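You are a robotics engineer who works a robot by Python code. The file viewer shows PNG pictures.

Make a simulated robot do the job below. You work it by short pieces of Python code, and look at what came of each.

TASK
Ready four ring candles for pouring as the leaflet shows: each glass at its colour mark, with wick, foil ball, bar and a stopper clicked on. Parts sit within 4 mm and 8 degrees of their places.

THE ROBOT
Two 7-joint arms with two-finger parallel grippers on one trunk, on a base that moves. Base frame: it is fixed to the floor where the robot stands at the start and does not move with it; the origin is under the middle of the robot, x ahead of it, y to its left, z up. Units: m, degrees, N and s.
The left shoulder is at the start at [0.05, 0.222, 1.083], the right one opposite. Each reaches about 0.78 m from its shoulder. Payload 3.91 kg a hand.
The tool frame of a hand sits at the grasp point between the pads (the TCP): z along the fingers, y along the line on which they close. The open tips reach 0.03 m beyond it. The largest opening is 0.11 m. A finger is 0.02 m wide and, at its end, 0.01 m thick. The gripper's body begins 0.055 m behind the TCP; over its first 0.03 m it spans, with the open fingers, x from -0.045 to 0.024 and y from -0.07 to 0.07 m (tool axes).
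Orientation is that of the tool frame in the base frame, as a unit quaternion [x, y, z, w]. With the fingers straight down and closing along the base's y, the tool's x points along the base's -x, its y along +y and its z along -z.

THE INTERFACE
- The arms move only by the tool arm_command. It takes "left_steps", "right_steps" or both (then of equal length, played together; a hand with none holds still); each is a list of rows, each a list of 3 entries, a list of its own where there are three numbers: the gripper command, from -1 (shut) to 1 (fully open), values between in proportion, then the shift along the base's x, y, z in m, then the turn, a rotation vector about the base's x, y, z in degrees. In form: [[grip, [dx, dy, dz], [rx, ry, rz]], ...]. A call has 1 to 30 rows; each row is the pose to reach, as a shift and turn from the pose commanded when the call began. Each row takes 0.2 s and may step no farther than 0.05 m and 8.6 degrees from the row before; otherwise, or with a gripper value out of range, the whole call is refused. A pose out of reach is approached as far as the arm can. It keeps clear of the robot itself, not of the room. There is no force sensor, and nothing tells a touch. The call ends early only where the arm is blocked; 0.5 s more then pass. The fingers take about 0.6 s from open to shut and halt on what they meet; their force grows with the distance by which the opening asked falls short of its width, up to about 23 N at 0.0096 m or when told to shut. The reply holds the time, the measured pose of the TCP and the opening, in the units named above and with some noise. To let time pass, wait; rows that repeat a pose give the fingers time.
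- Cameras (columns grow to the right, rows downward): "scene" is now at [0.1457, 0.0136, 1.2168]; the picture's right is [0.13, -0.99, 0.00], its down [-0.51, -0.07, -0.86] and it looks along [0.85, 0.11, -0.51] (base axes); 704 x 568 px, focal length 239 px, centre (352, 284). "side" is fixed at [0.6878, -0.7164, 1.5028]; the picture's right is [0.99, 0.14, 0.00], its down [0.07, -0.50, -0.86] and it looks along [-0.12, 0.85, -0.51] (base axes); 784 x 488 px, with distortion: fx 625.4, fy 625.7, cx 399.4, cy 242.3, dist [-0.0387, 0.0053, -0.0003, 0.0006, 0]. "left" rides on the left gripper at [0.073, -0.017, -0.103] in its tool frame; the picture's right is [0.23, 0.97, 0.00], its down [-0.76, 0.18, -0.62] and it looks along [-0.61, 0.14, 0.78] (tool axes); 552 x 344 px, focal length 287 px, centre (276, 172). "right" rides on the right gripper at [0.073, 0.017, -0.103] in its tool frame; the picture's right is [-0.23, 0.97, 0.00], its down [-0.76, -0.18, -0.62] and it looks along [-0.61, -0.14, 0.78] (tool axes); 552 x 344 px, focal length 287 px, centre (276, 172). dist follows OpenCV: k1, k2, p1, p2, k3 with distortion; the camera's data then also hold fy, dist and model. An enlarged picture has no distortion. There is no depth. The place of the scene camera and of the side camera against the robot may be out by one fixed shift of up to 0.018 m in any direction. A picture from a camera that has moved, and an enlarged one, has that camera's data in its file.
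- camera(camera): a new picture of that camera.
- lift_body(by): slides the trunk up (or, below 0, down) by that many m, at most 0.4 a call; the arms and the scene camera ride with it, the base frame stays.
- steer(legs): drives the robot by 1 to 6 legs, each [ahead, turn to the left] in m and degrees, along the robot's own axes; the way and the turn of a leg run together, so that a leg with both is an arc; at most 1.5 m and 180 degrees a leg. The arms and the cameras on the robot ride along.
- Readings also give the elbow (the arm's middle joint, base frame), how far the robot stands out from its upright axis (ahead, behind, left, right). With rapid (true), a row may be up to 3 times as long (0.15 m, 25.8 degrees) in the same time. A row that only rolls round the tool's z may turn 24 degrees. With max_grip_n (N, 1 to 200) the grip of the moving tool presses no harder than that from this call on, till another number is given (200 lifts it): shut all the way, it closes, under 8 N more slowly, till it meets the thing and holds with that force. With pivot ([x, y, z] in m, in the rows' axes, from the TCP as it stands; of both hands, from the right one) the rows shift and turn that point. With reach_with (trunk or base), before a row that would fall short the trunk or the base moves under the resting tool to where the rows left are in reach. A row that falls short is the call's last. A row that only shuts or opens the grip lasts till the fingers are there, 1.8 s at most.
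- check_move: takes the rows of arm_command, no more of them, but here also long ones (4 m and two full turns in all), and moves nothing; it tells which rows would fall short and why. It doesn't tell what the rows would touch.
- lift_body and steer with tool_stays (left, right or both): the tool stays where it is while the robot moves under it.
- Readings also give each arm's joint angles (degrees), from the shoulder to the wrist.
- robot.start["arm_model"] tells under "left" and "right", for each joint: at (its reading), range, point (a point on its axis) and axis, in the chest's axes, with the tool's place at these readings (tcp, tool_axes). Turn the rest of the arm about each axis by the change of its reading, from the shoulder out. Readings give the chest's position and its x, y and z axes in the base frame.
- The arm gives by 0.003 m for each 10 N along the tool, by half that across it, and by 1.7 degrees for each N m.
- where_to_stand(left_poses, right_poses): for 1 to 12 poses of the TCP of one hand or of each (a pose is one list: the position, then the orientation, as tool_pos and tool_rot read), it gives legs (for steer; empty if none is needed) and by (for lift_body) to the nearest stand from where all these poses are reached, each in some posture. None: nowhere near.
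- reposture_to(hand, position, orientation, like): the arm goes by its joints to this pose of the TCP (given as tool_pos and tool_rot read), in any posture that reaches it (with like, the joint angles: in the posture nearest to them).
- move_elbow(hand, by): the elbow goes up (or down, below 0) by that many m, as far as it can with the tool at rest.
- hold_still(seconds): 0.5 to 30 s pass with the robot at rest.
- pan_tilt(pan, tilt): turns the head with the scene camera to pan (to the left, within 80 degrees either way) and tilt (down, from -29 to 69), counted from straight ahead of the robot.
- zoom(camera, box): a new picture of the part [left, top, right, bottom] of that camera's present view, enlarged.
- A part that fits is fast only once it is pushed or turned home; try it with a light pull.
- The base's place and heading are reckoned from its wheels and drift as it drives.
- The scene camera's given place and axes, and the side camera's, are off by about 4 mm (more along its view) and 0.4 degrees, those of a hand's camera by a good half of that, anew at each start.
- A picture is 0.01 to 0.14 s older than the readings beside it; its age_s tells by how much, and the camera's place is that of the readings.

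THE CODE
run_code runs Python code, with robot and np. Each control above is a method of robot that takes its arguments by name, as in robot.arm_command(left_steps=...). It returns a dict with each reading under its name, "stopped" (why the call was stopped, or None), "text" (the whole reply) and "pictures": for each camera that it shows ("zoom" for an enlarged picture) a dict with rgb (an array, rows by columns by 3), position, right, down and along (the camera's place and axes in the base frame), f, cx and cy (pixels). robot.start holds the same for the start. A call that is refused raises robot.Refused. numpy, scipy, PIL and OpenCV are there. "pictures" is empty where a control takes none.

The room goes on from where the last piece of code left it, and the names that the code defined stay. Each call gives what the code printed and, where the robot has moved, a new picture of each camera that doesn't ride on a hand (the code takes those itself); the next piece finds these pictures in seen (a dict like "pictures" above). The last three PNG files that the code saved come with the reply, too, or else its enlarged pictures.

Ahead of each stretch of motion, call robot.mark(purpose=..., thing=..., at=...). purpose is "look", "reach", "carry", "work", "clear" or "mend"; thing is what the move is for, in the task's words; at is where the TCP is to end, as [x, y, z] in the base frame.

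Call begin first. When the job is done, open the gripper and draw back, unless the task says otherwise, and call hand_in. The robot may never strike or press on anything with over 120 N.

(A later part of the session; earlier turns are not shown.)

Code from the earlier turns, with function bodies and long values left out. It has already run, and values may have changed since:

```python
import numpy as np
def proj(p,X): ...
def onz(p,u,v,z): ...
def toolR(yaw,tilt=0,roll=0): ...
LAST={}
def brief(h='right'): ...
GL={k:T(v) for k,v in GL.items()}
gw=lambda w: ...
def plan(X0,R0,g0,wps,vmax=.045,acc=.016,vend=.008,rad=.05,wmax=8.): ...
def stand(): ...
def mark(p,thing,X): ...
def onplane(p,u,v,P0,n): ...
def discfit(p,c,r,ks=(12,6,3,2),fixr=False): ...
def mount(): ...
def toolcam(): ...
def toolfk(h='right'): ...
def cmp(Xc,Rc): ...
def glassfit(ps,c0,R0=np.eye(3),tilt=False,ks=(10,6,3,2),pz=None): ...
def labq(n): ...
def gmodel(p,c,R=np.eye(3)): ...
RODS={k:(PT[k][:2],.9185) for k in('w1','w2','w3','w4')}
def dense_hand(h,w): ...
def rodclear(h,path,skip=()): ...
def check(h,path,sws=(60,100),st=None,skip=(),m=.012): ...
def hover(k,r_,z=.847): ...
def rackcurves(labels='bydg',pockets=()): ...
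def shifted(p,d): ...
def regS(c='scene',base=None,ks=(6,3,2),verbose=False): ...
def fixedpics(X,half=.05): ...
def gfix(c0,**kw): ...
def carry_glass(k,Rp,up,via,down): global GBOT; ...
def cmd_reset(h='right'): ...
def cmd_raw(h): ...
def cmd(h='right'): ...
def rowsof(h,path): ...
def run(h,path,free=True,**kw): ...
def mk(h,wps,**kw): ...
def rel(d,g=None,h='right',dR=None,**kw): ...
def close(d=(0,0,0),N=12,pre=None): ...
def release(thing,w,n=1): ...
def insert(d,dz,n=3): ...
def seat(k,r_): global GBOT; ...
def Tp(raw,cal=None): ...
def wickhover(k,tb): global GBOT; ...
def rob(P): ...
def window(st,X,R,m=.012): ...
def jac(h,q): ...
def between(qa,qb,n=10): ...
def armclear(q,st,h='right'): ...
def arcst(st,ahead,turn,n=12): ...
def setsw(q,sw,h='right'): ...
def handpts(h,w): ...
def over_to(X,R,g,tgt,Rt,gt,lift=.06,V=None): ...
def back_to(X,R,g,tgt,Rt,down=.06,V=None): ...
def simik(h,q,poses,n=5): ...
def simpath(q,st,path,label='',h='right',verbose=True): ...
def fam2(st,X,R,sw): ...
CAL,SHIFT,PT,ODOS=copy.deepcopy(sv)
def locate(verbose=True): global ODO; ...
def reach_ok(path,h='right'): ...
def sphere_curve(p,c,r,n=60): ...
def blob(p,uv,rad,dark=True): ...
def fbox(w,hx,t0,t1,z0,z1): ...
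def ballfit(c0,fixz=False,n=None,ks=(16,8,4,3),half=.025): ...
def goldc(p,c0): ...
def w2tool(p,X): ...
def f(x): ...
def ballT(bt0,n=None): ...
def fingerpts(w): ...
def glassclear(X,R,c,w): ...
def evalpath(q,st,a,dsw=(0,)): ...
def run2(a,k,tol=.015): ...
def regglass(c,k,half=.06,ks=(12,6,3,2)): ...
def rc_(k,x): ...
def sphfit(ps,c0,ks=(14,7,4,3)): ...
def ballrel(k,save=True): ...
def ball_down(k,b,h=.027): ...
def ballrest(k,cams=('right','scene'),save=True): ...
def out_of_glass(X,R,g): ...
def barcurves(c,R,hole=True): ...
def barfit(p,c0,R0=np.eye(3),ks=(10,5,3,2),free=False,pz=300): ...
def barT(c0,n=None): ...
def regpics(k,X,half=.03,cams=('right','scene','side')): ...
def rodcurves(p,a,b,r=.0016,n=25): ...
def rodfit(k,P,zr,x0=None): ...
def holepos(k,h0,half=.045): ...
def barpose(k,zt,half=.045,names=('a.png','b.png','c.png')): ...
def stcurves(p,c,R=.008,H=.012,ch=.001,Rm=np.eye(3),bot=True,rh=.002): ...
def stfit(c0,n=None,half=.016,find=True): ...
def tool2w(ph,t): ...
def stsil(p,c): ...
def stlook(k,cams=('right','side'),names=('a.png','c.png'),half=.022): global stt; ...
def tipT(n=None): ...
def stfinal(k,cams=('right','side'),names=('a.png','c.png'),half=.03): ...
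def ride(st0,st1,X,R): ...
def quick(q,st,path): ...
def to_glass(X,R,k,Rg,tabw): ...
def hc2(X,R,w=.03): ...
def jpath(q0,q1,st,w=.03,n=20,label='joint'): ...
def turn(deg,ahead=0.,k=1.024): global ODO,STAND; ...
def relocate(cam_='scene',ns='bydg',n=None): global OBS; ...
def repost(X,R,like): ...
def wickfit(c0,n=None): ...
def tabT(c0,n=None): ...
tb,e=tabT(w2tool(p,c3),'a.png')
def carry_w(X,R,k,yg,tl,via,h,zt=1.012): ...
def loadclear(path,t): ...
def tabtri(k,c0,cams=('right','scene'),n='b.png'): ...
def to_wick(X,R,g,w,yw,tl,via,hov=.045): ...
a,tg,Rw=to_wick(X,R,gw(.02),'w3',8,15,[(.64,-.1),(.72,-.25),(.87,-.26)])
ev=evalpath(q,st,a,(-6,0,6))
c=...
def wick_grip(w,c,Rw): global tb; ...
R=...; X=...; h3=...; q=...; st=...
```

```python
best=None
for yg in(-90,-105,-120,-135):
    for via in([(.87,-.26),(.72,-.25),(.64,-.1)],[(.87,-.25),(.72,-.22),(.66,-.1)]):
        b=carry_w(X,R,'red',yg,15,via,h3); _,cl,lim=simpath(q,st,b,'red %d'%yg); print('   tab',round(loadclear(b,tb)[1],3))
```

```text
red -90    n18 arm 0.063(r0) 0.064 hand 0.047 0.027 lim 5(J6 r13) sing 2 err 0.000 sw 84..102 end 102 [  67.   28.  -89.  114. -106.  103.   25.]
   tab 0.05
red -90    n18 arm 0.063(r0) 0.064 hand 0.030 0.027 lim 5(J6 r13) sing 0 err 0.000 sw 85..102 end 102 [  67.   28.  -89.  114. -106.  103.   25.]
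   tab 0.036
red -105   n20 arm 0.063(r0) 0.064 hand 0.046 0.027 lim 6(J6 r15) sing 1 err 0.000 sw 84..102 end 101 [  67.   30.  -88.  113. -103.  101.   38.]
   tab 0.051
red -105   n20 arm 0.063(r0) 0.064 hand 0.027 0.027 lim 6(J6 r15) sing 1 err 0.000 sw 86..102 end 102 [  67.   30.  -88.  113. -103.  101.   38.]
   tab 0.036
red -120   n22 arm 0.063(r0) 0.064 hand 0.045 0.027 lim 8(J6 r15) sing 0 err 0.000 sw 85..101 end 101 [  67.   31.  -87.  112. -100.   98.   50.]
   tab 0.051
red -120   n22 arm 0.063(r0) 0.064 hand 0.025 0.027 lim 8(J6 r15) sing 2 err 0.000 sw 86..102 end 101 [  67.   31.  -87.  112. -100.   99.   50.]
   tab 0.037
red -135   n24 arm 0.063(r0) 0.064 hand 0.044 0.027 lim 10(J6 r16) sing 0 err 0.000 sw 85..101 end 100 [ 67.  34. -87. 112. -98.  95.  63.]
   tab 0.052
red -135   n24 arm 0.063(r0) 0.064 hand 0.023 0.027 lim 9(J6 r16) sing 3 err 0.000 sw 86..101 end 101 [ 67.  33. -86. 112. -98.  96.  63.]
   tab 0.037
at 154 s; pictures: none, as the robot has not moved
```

```python
def overglass(b,t):
    Q,dl=loadclear(b,t); o={}
    for k in GL:
        r=np.linalg.norm(Q[:,:2]-GL[k][:2],axis=1); o[k]=float(np.round(Q[(r<.048)&(r>.022)][:,2].min(initial=9),3))
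    print('load to leaflet %.3f'%dl,o); return dl>.025 and min(o.values())>.908
b=carry_w(X,R,'red',-115,15,[(.87,-.26),(.72,-.25),(.64,-.1)],h3); RODS.pop('w3')
if overglass(b,tb) and check('right',b,sws=()):
    mark('carry','wick',b[-1][0]+[0,0,-.0095]); run('right',b); brief()
    dd=wickhover('red',tb); d3=tabtri('red',GL['red']+dd)
```

```text
load to leaflet 0.051 {'green': 0.924, 'red': 0.922, 'blue': 9.0, 'yellow': 9.0}
rows 21 hand leaf 0.045 wall 0.027 | {'w4': 0.112, 'blue': 0.124, 'yellow': 0.067} | every row is in reach
t 158.6 stop None right X [0.5886 0.0359 0.9311] grip 0.0023 q [73.4, 31.2, -94.7, 112.3, -97.2, 93.5, 47.1] sw 94 elb [ 0.7038 -0.192   1.1543] chest z 1.2348
glass [-0.0001  0.0012 -0.001 ] ring [0.0004 0.0019] 0.35207068411055525 tab [ 0.0196 -0.0001  0.0862] 0.2399107438260692 tab-glass [ 1.7849 -0.0673 13.8152] tab-ring [ 1.2876 -0.8318]
tab [ 1.5924 -0.3991 13.2311] 0.46588865001302826 {'right': array([-0.1,  1.2, -0.9]), 'scene': array([-0.2,  0. ,  0.6])}
at 159 s; pictures: scene, side, a.png, b.png
```

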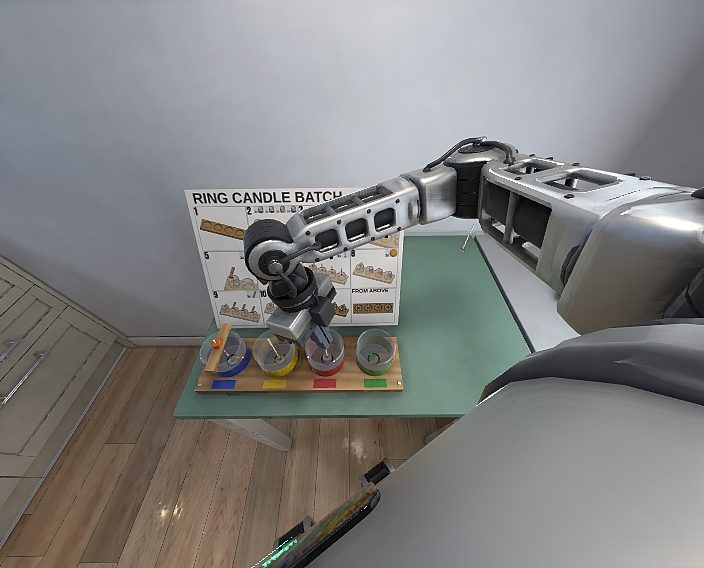

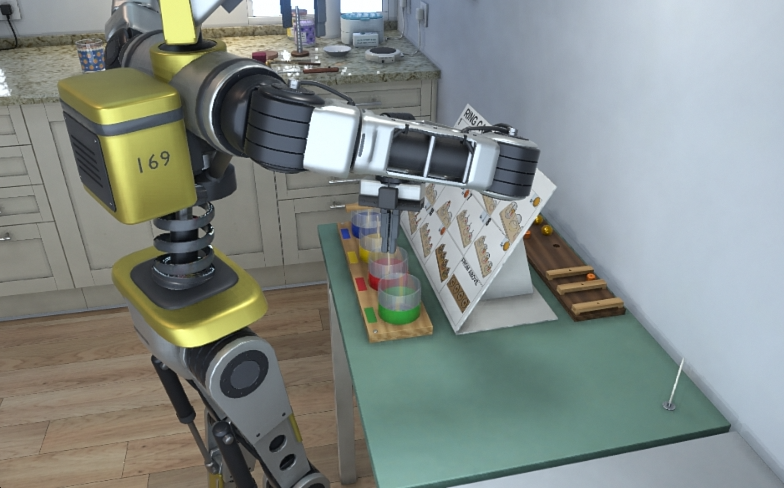

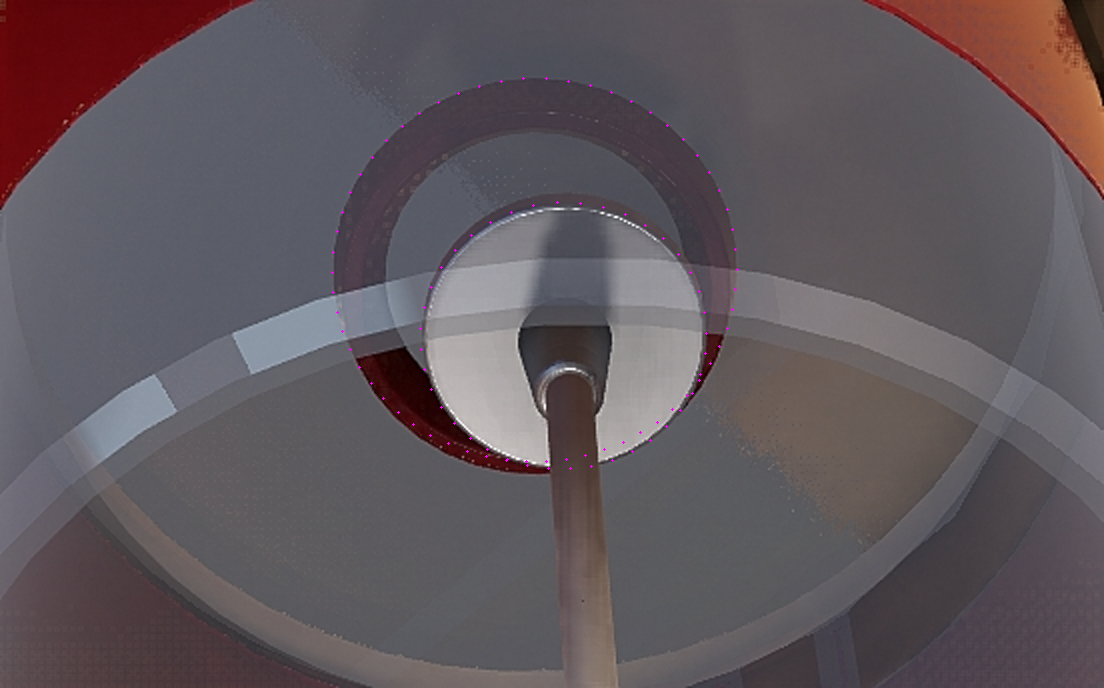

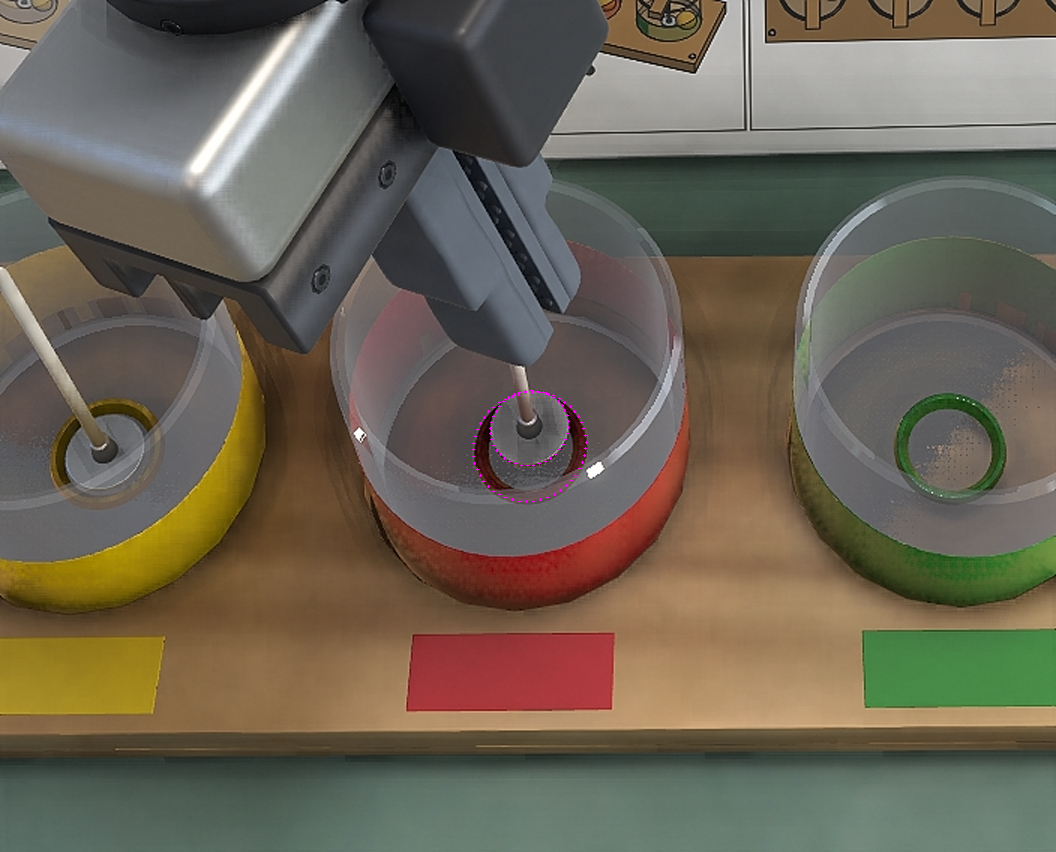

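```python
insert([-.0014,.0003],-.0071); brief()
dd=wickhover('red',tb); d3=tabtri('red',GL['red']+dd)
```

```text
t 159.5 stop None right X [0.5866 0.0385 0.9274] grip 0.0023 q [72.8, 30.9, -95.1, 112.1, -98.0, 93.0, 47.2] sw 94 elb [ 0.7009 -0.1887  1.151 ] chest z 1.2348
glass [-0.0008  0.0016 -0.0002] ring [-0.0003  0.0023] 0.3691699964744294 tab [ 0.0196 -0.0001  0.0862] 0.38226427156700143 tab-glass [-0.1163  0.3715  8.523 ] tab-ring [-0.6157 -0.3462]
tab [-0.2405  0.1785  8.1332] 0.3675542344700895 {'right': array([-0.7,  1.6, -0.1]), 'scene': array([-0.1, -0. ,  0.5])}
at 160 s; pictures: scene, side, a.png, b.png
```

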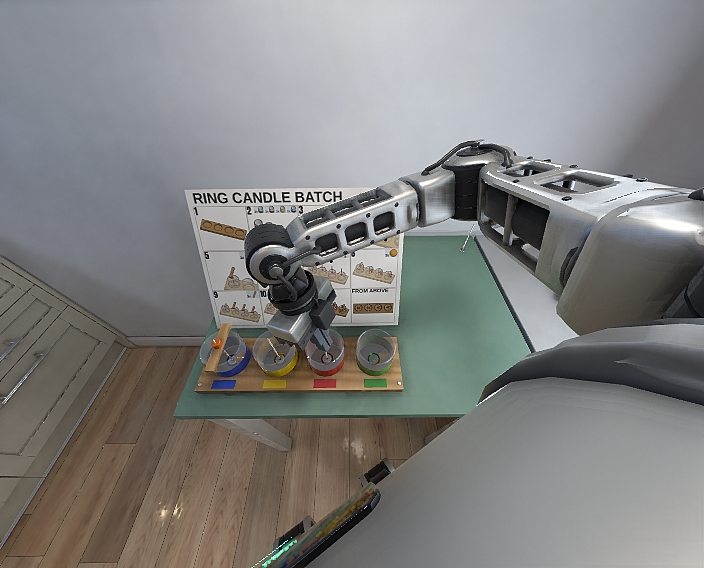

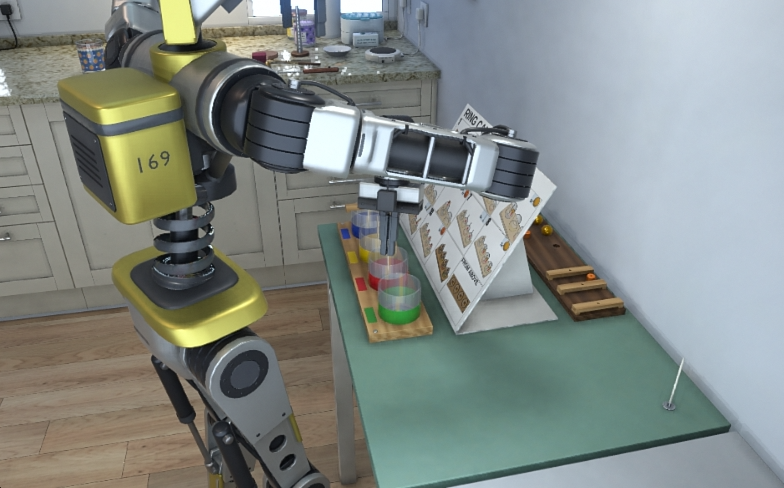

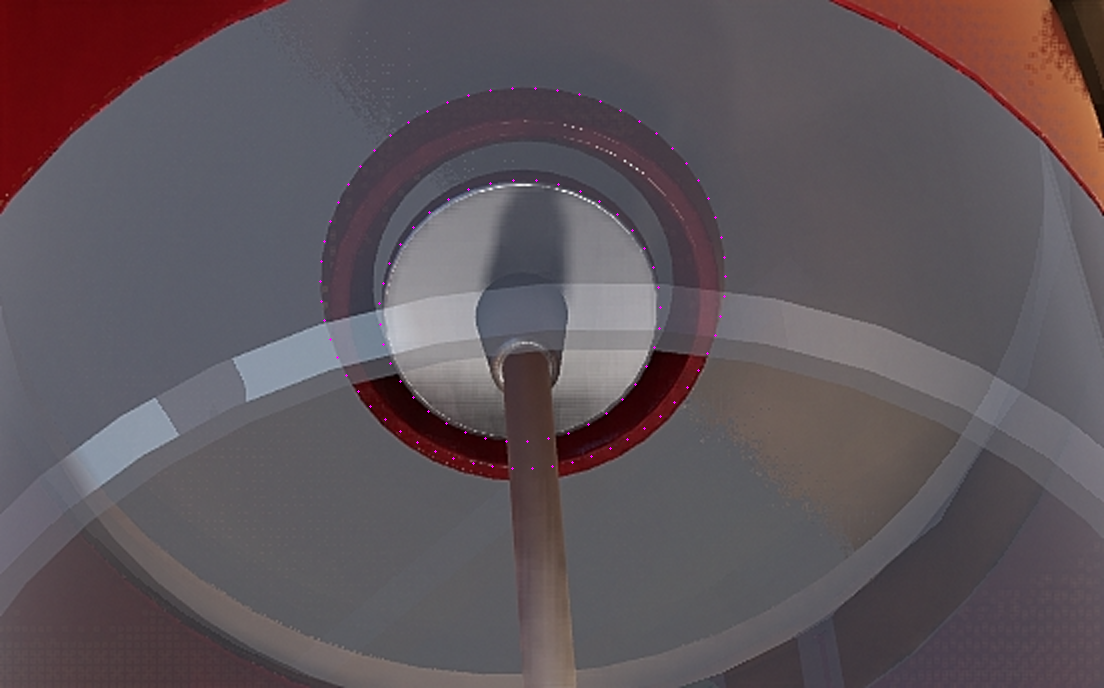

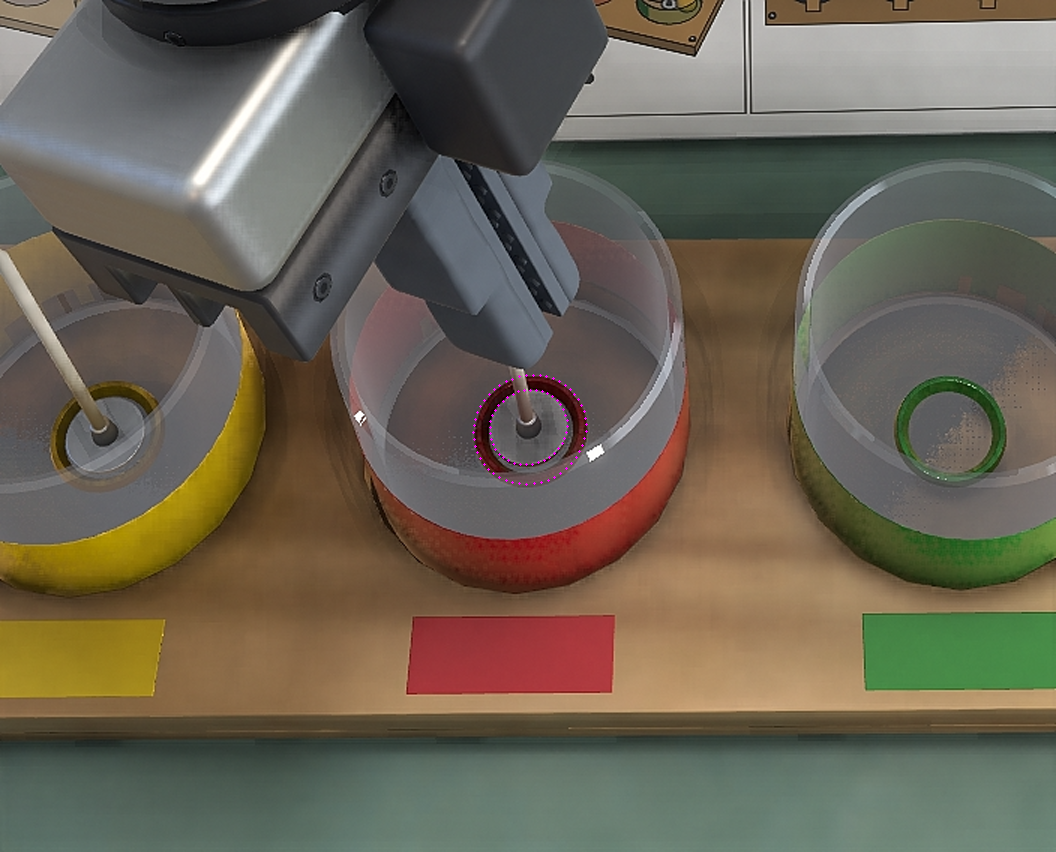

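```python
X,R=cmd(); run('right',[(X+[0,0,-.0018],R,-1.)],free=False)
release('wick',.02,2); brief()
d3=tabtri('red',GL['red']+[0,0,.0064])
RODS['red']=(GL['red'][:2],.9295)
q=np.array(LAST['right_joint angles']); st=stand(); X,R=cmd()
for yw,tl in[(-30,0),(-30,8),(-45,8),(-60,8),(-60,0),(-75,8)]:
    a,tg,Rw=to_wick(X,R,gw(.02),'w4',yw,tl,[(.655,-.12),(.74,-.26)]); q1,_,_=simpath(q,st,a,'w4 %d %d'%(yw,tl)); print('   ',rodclear('right',a))
    q2,_,_=simpath(q1,st,plan(a[-1][0],Rw,gw(.03),[(tg,Rw,None)]),'   down')
    tb_=tb; tb=toolR(yw,tl).T@[0,0,-.089]
    for yg in(-90,-120):
        simpath(q2,st,carry_w(tg,Rw,'green',yg,tl,[(.80,-.30),(.66,-.17)],np.array([-1,0,0.])),'   green %d'%yg)
    tb=tb_
```

```text
t 160.7 stop None right X [0.5879 0.0374 0.9264] grip 0.0206 q [72.7, 30.9, -95.2, 112.0, -98.2, 92.9, 47.1] sw 94 elb [ 0.6983 -0.1866  1.153 ] chest z 1.2348
tab [0.0183 0.0511 6.6618] 0.47561674941373866 {'right': array([ 0.1,  2.1, -1. ]), 'scene': array([-0.1, -0.1,  0.4])}
w4 -30 0   n17 arm 0.080(r0) 0.048 hand 0.029 0.033 lim 14(J4 r5) sing 0 err 0.000 sw 80..95 end 80 [  77.   70.  -90.   50.  -85.   78. -142.]
    {'w4': np.float64(0.019), 'blue': np.float64(0.128), 'yellow': np.float64(0.073), 'red': np.float64(0.007)}
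   down    n3 arm 0.188(r2) 0.048 hand 0.149 0.033 lim 28(J7 r2) sing 21 err 0.000 sw 76..79 end 76 [  71.   67.  -91.   45.  -82.   72. -144.]
   green -90 n16 arm 0.132(r7) 0.049 hand 0.049 0.034 lim 1(J4 r11) sing 2 err 0.000 sw 77..91 end 90 [  70.   60.  -97.  139. -115.   82.   21.]
   green -120 n17 arm 0.131(r7) 0.049 hand 0.054 0.034 lim 1(J4 r12) sing 1 err 0.000 sw 77..92 end 90 [  70.   60.  -97.  139. -115.   82.   51.]
w4 -30 8   n17 arm 0.080(r0) 0.076 hand 0.031 0.046 lim 13(J4 r6) sing 1 err 0.000 sw 79..95 end 79 [  79.   76.  -93.   64.  -92.   71. -131.]
    {'w4': np.float64(0.019), 'blue': np.float64(0.128), 'yellow': np.float64(0.073), 'red': np.float64(0.007)}
   down    n3 arm 0.183(r2) 0.071 hand 0.138 0.040 lim 38(J7 r2) sing 15 err 0.000 sw 74..77 end 74 [  73.   72.  -95.   58.  -89.   64. -134.]
   green -90 n16 arm 0.124(r6) 0.071 hand 0.044 0.041 lim 3(J4 r11) sing 0 err 0.000 sw 76..92 end 91 [  72.   53.  -98.  135. -111.   89.   23.]
   green -120 n17 arm 0.120(r7) 0.072 hand 0.047 0.041 lim 5(J4 r12) sing 1 err 0.000 sw 76..91 end 90 [  72.   55.  -98.  134. -107.   86.   50.]
w4 -45 8   n17 arm 0.080(r0) 0.071 hand 0.029 0.033 lim 14(J4 r6) sing 0 err 0.000 sw 80..95 end 80 [  78.   75.  -92.   63.  -94.   73. -116.]
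    {'w4': np.float64(0.019), 'blue': np.float64(0.128), 'yellow': np.float64(0.073), 'red': np.float64(0.007)}
   down    n3 arm 0.178(r2) 0.066 hand 0.127 0.028 lim 44(J6 r0) sing 16 err 0.000 sw 74..78 end 74 [  73.   71.  -94.   56.  -91.   66. -118.]
   green -90 n16 arm 0.122(r6) 0.067 hand 0.045 0.029 lim 3(J4 r11) sing 1 err 0.000 sw 76..92 end 91 [  72.   53.  -98.  135. -111.   89.   23.]
   green -120 n16 arm 0.118(r6) 0.067 hand 0.044 0.029 lim 5(J4 r11) sing 0 err 0.000 sw 76..91 end 90 [  72.   55.  -97.  134. -107.   87.   50.]
w4 -60 8   n17 arm 0.080(r0) 0.064 hand 0.030 0.024 lim 14(J4 r5) sing 0 err 0.000 sw 80..95 end 80 [  78.   73.  -92.   61.  -95.   75. -101.]
    {'w4': np.float64(0.019), 'blue': np.float64(0.128), 'yellow': np.float64(0.073), 'red': np.float64(0.007)}
   down    n3 arm 0.175(r2) 0.061 hand 0.127 0.021 lim 42(J6 r0) sing 18 err 0.000 sw 75..79 end 75 [  72.   69.  -93.   54.  -92.   68. -104.]
   green -90 n16 arm 0.119(r6) 0.062 hand 0.045 0.022 lim 4(J4 r11) sing 0 err 0.000 sw 77..92 end 91 [  71.   53.  -98.  135. -111.   90.   23.]
   green -120 n16 arm 0.116(r6) 0.062 hand 0.034 0.022 lim 5(J4 r11) sing 0 err 0.000 sw 77..92 end 90 [  71.   55.  -97.  134. -107.   87.   50.]
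w4 -60 0   n17 arm 0.080(r0) 0.048 hand 0.033 0.017 lim 14(J4 r5) sing 0 err 0.000 sw 81..95 end 81 [  77.   70.  -90.   50.  -86.   78. -112.]
    {'w4': np.float64(0.019), 'blue': np.float64(0.128), 'yellow': np.float64(0.073), 'red': np.float64(0.007)}
   down    n3 arm 0.188(r2) 0.048 hand 0.143 0.017 lim 39(J6 r0) sing 21 err 0.000 sw 76..79 end 76 [  71.   67.  -90.   45.  -82.   72. -114.]
   green -90 n16 arm 0.132(r7) 0.049 hand 0.052 0.018 lim 1(J4 r11) sing 2 err 0.000 sw 78..92 end 90 [  70.   60.  -97.  139. -115.   82.   21.]
   green -120 n16 arm 0.132(r7) 0.049 hand 0.046 0.018 lim 1(J4 r11) sing 2 err 0.000 sw 78..92 end 90 [  69.   60.  -97.  139. -115.   82.   51.]
w4 -75 8   n17 arm 0.080(r0) 0.056 hand 0.021 0.020 lim 15(J4 r5) sing 0 err 0.000 sw 81..95 end 81 [ 78.  71. -91.  58. -95.  77. -87.]
    {'w4': np.float64(0.019), 'blue': np.float64(0.128), 'yellow': np.float64(0.073), 'red': np.float64(0.007)}
   down    n3 arm 0.172(r2) 0.055 hand 0.137 0.018 lim 40(J6 r0) sing 20 err 0.000 sw 76..79 end 76 [ 72.  68. -92.  52. -92.  71. -90.]
   green -90 n16 arm 0.117(r6) 0.055 hand 0.034 0.019 lim 4(J4 r11) sing 0 err 0.000 sw 77..92 end 91 [  71.   53.  -97.  135. -111.   90.   23.]
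   green -120 n16 arm 0.114(r6) 0.055 hand 0.024 0.019 lim 5(J4 r11) sing 1 err 0.000 sw 77..92 end 91 [  71.   55.  -97.  134. -107.   87.   50.]
at 161 s; pictures: scene, side, b.png
```

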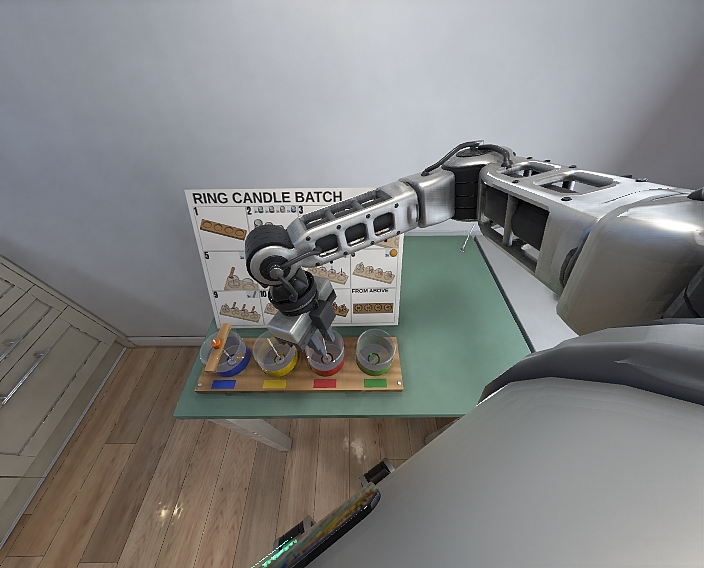

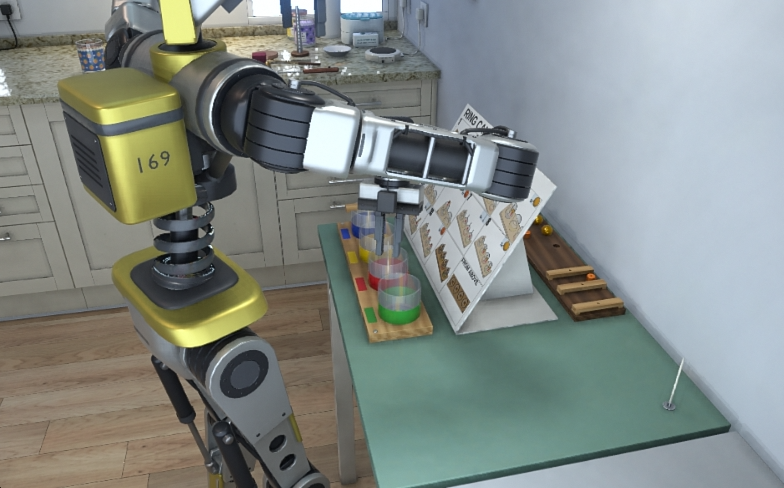

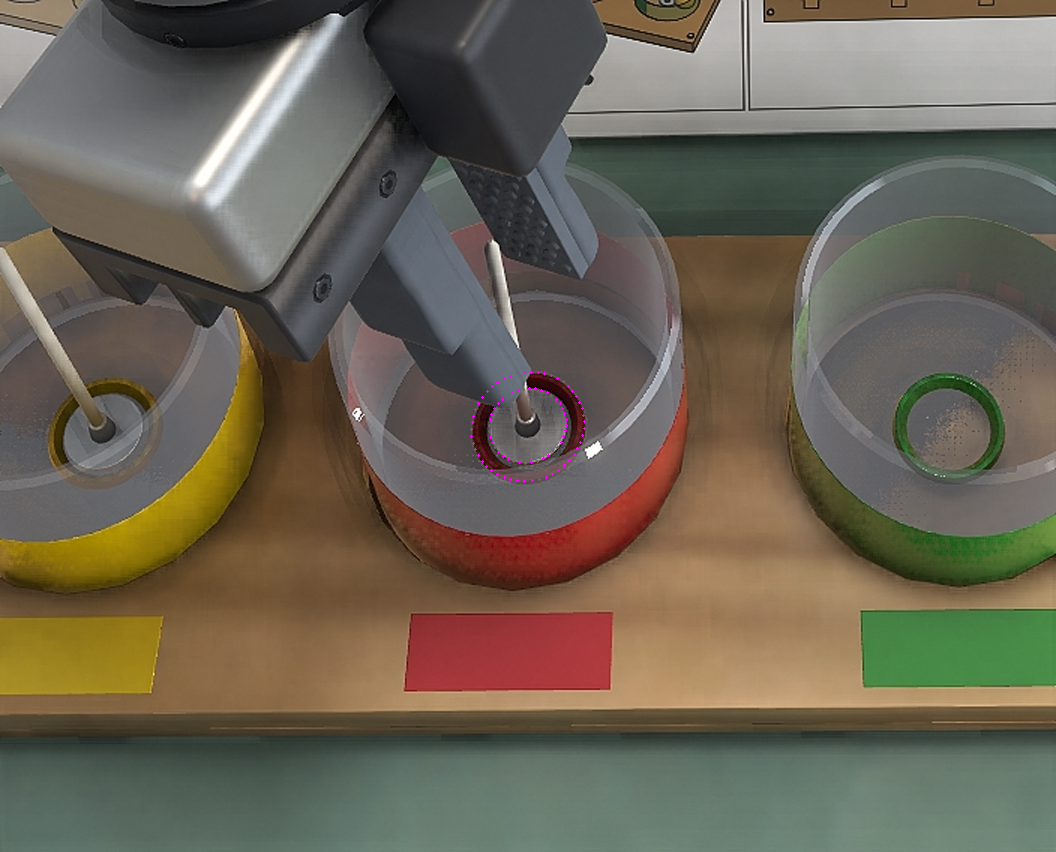

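```python
a,tg,Rw=to_wick(X,R,gw(.02),'w4',-40,14,[(.655,-.12),(.74,-.26)])
ev=evalpath(q,st,a,(-6,0,6)); print(np.round(ev,3))
if check('right',a,sws=()) and ev[:,0].min()>.02 and ev[:,2].min()>5:
    mark('reach','wick',tg); run('right',a); brief(); print(armclear(LAST['right_joint angles'],stand()))
    c,e,p=wickfit(PT['w4'].copy(),'b.png'); print(c,e)
    if e<.5 and np.linalg.norm(c-PT['w4'])<.008 and wick_grip('w4',c,Rw):
        q=np.array(LAST['right_joint angles']); st=stand(); X,R=cmd()
        for yg in(-100,-120,-135):
            for via in([(.80,-.30),(.67,-.16)],[(.78,-.27),(.67,-.11)]):
                b=carry_w(X,R,'green',yg,14,via,np.array([-1,0,0.])); simpath(q,st,b,'green %d'%yg); print('    ',rodclear('right',b,('w4',)),loadclear(b,tb)[1])
```

```text
[[ 0.087  0.652 13.592  0.    76.072 86.542 77.796]
 [ 0.08   0.638 13.59   0.    78.722 79.319 78.048]
 [ 0.076  0.638 11.017  0.    81.317 72.074 78.054]]
rows 16 hand leaf 0.030 wall 0.045 | {'w4': 0.02, 'blue': 0.129, 'yellow': 0.074, 'red': 0.007} | every row is in reach
t 164.3 stop None right X [ 0.92   -0.3472  0.9589] grip 0.0292 q [77.6, 78.7, -93.0, 72.3, -101.0, 68.9, -112.8] sw 79 elb [ 0.6225 -0.4077  1.2168] chest z 1.236
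(np.float64(0.1682231611049485), np.float64(0.09387180799948285), array([ 0.6188, -0.4098,  1.2178]))
[ 0.9296 -0.3563  0.8233] 0.2505297820128977
rows 4 hand leaf 0.118 wall 0.038 | {'blue': 0.543, 'yellow': 0.461, 'red': 0.386} | every row is in reach
[ 0.9295 -0.3569  0.8234] 0.2639270049348836 rod at grip height [-0.0015 -0.0002  0.0045]
t 167.9 stop None right X [ 0.9285 -0.3569  0.9145] grip 0.0023 q [72.0, 74.7, -94.3, 64.6, -98.3, 61.6, -115.4] sw 74 elb [ 0.6303 -0.3944  1.2031] chest z 1.236
[0.0194 0.     0.0864] 0.18874322092172086 [ 0.0017 -0.0011 -0.0885]
green -100 n16 arm 0.108(r6) 0.085 hand 0.033 0.038 lim 8(J4 r11) sing 1 err 0.000 sw 76..93 end 92 [  70.   49.  -96.  131. -106.   94.   33.]
     {'blue': np.float64(0.185), 'yellow': np.float64(0.108), 'red': np.float64(0.074)} 0.05352360324455171
green -100 n16 arm 0.097(r6) 0.085 hand 0.014 0.038 lim 9(J4 r12) sing 1 err 0.000 sw 76..93 end 93 [  70.   49.  -96.  131. -106.   95.   33.]
     {'blue': np.float64(0.185), 'yellow': np.float64(0.108), 'red': np.float64(0.074)} 0.029491467308734736
green -120 n16 arm 0.104(r6) 0.085 hand 0.035 0.039 lim 10(J4 r11) sing 0 err 0.000 sw 76..93 end 92 [  71.   51.  -95.  129. -102.   91.   48.]
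     {'blue': np.float64(0.21), 'yellow': np.float64(0.133), 'red': np.float64(0.067)} 0.05377818071596159
green -120 n16 arm 0.092(r6) 0.085 hand 0.014 0.039 lim 11(J4 r12) sing 1 err 0.000 sw 76..93 end 92 [  70.   52.  -95.  129. -102.   91.   48.]
     {'blue': np.float64(0.21), 'yellow': np.float64(0.133), 'red': np.float64(0.067)} 0.029809335793733214
green -135 n18 arm 0.100(r7) 0.085 hand 0.028 0.039 lim 11(J4 r13) sing 0 err 0.000 sw 76..92 end 91 [  71.   54.  -95.  128. -100.   88.   60.]
     {'blue': np.float64(0.22), 'yellow': np.float64(0.128), 'red': np.float64(0.058)} 0.05394983389748878
green -135 n18 arm 0.089(r7) 0.085 hand 0.017 0.039 lim 11(J4 r14) sing 2 err 0.000 sw 76..93 end 91 [  70.   54.  -95.  128. -100.   88.   60.]
     {'blue': np.float64(0.22), 'yellow': np.float64(0.128), 'red': np.float64(0.058)} 0.029602147923282248
at 168 s; pictures: scene, side, b.png, a.png
```

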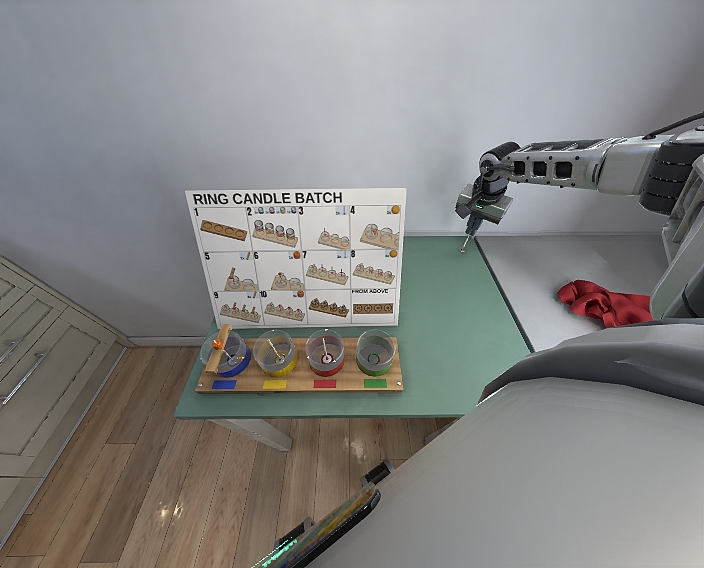

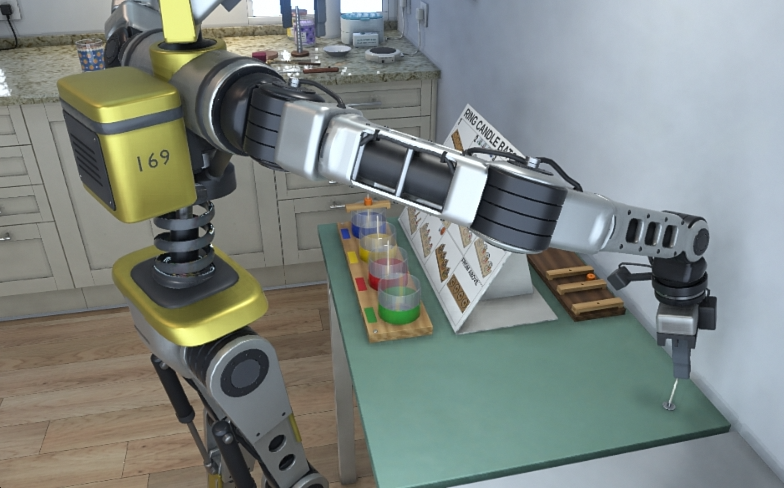

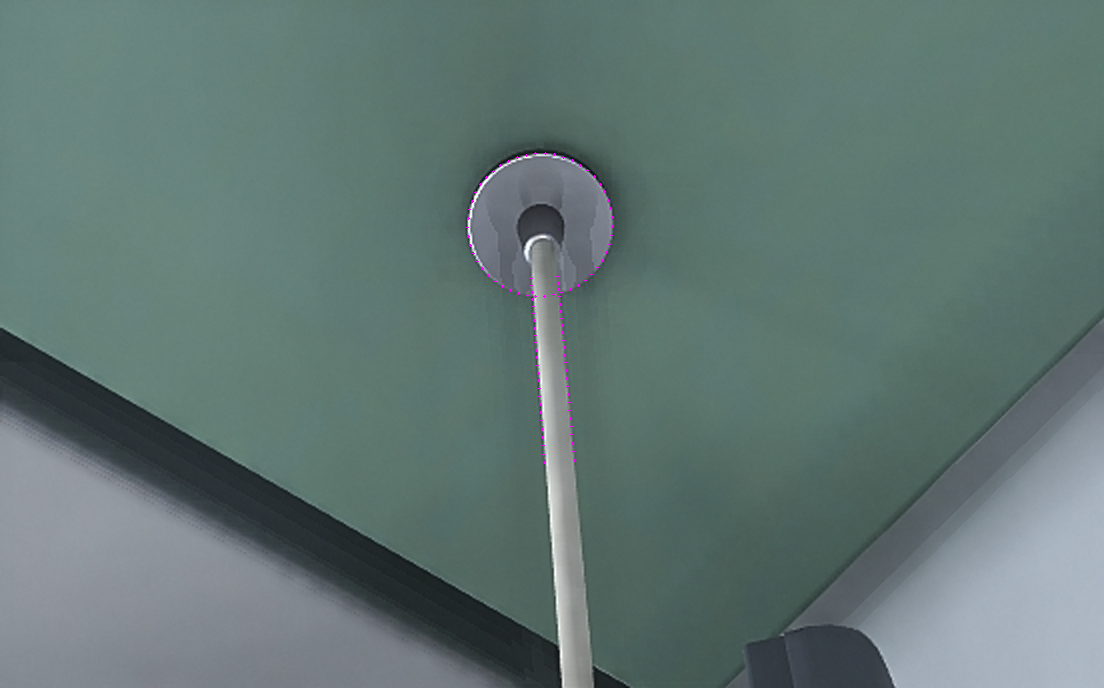

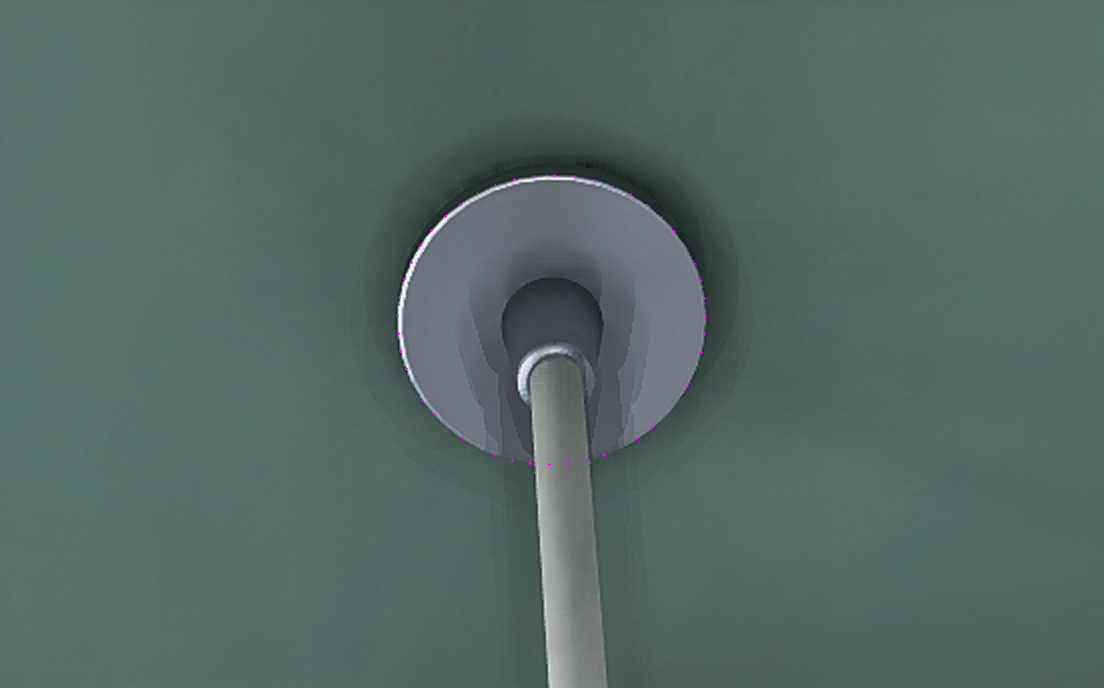

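```python
b=carry_w(X,R,'green',-110,14,[(.80,-.30),(.67,-.16)],np.array([-1,0,0.])); RODS.pop('w4')
ev=evalpath(q,st,b,(-6,0,6)); print(np.round(ev,3))
if overglass(b,tb) and check('right',b,sws=()) and ev[:,3].max()<.002:
    mark('carry','wick',b[-1][0]+[0,0,-.0095]); run('right',b); brief()
    dd=wickhover('green',tb); d3=tabtri('green',GL['green']+dd)
```

```text
[[  0.085   0.743   9.087   0.     83.083  82.422  48.546]
 [  0.085   0.718   9.084   0.     91.956  70.536  50.249]
 [  0.085   0.747   7.066   0.    100.744  58.286  50.132]]
load to leaflet 0.054 {'green': 0.92, 'red': 9.0, 'blue': 9.0, 'yellow': 9.0}
rows 16 hand leaf 0.035 wall 0.038 | {'blue': 0.196, 'yellow': 0.119, 'red': 0.072} | every row is in reach
t 171.6 stop None right X [ 0.586  -0.0636  0.9337] grip 0.0023 q [73.2, 51.0, -98.0, 130.6, -102.7, 91.8, 41.0] sw 90 elb [ 0.6868 -0.2907  1.1683] chest z 1.231
glass [-0.0005  0.0016  0.0009] ring [-0.0001  0.0022] 0.27208137341695815 tab [ 0.0198 -0.0001  0.0863] 0.24104928504838574 tab-glass [ 0.9804 -0.2321 15.3698] tab-ring [ 0.6137 -0.8386]
tab [ 0.7847 -0.7511 14.4706] 0.463949970764849 {'right': array([-0.5,  1.6,  0.7]), 'scene': array([-0.1,  0. ,  0.3])}
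at 172 s; pictures: scene, side, a.png, b.png
```

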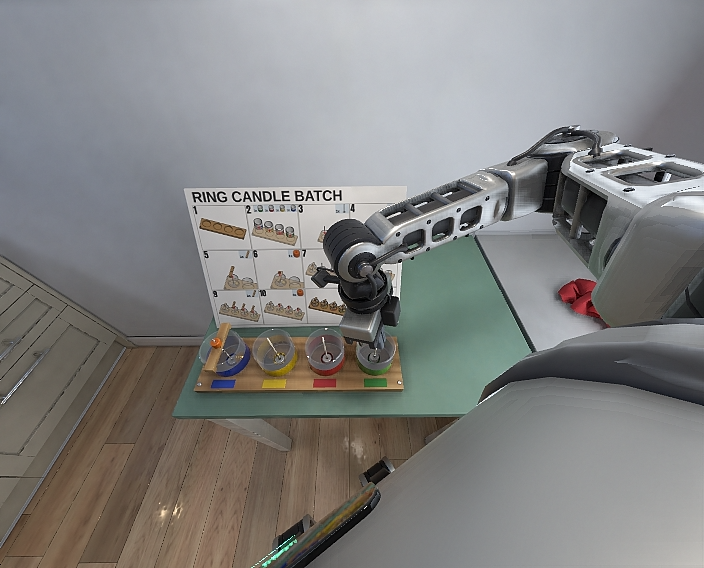

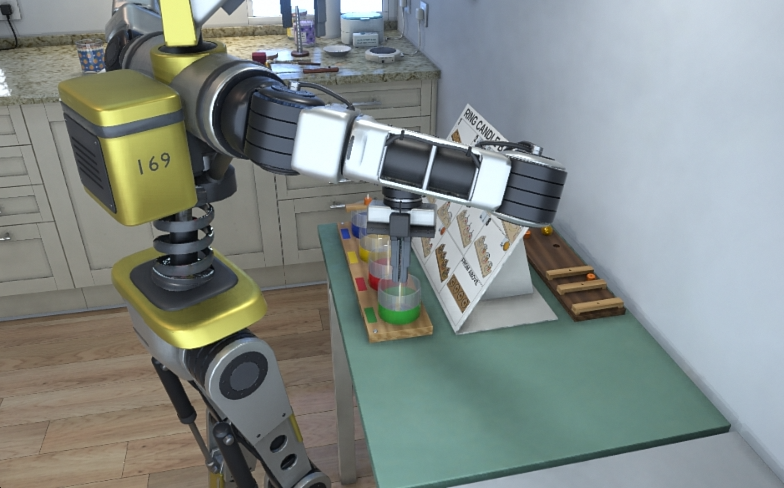

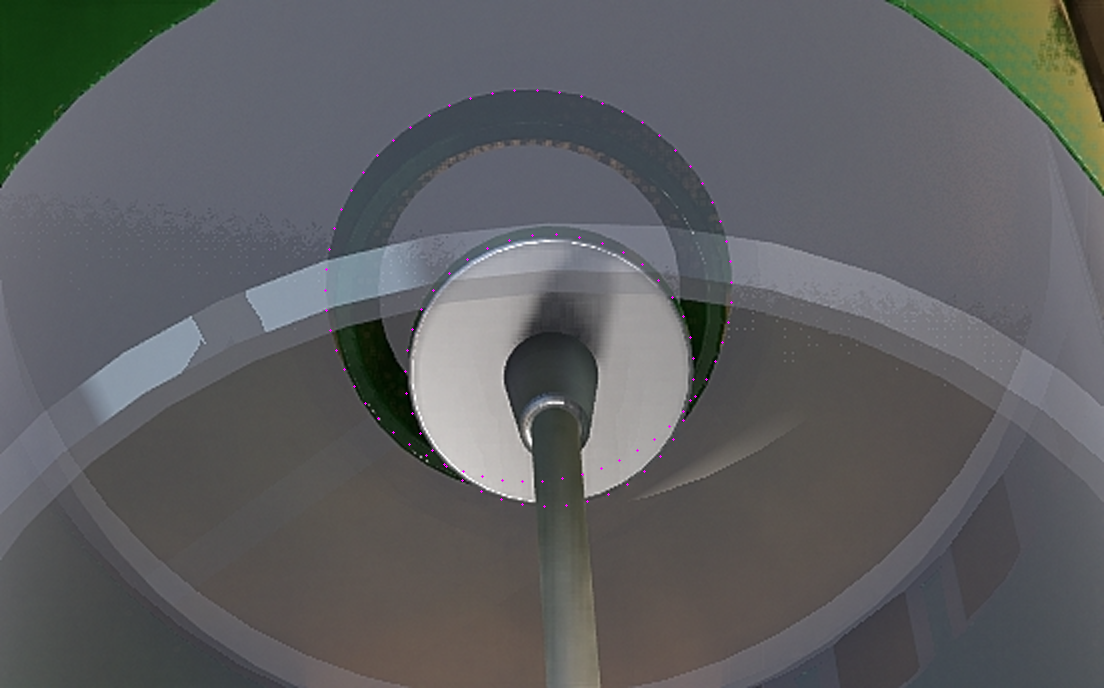

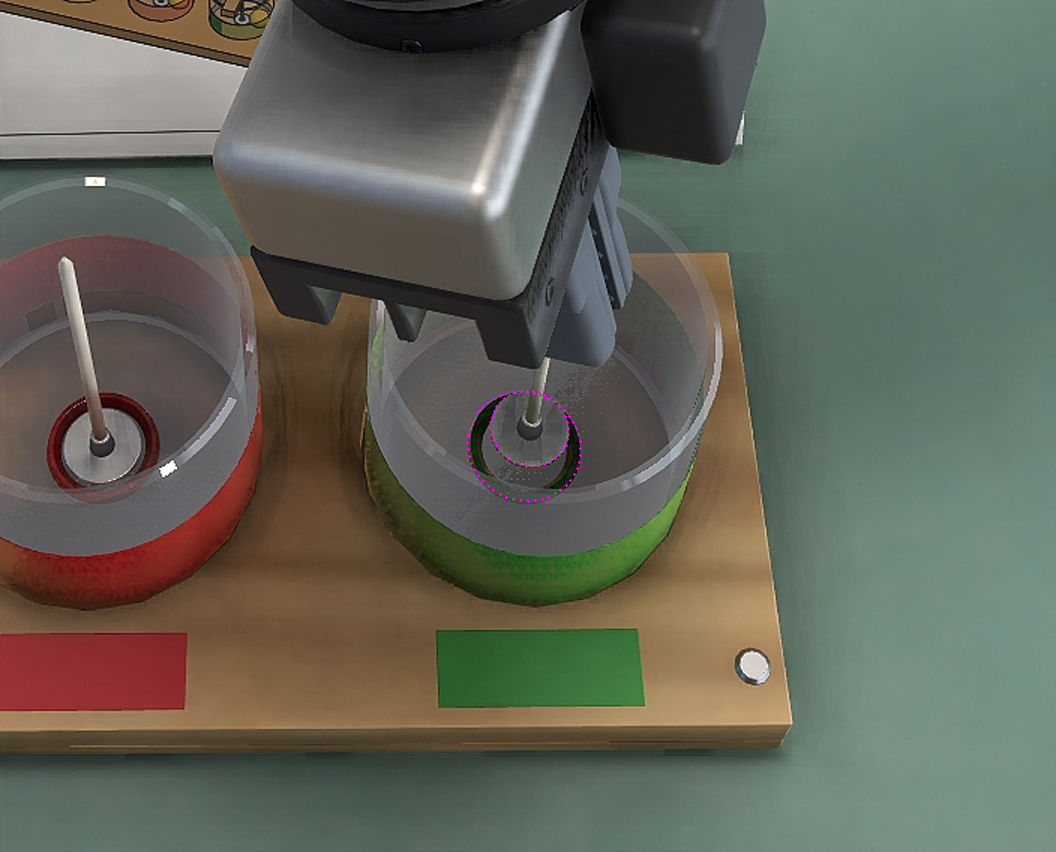

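```python
insert([-.0007,.0005],-.0085); brief()
dd=wickhover('green',tb); d3=tabtri('green',GL['green']+dd)
if np.linalg.norm(d3[:2])<.0015 and d3[2]<.0078:
    release('wick',.02,2); brief(); d3=tabtri('green',GL['green']+[0,0,.0064]); RODS['green']=(GL['green'][:2],.9295)
```

```text
t 172.6 stop None right X [ 0.586  -0.0612  0.9278] grip 0.0023 q [72.3, 50.4, -98.5, 129.8, -104.0, 91.2, 41.1] sw 90 elb [ 0.6886 -0.2879  1.1635] chest z 1.2311
glass [-0.0014  0.0007 -0.0015] ring [-0.001   0.0015] 0.34359325600682605 tab [ 0.0198 -0.      0.0863] 0.2506438478132844 tab-glass [0.7915 1.1095 7.7139] tab-ring [0.3215 0.2928]
tab [0.5337 0.4057 6.5173] 0.3542777656257832 {'right': array([-1.4,  0.7, -1.5]), 'scene': array([-0.3,  0. ,  0.7])}
t 173.3 stop None right X [ 0.5859 -0.0612  0.9278] grip 0.0205 q [72.3, 50.4, -98.5, 129.8, -104.0, 91.2, 41.1] sw 90 elb [ 0.6886 -0.2879  1.1635] chest z 1.231
tab [0.3109 0.404  6.5084] 0.5534897638074141 {'right': array([-1.3,  0.7, -1.5]), 'scene': array([-0.3,  0. ,  0.8])}
at 173 s; pictures: scene, side, a.png, b.png
```

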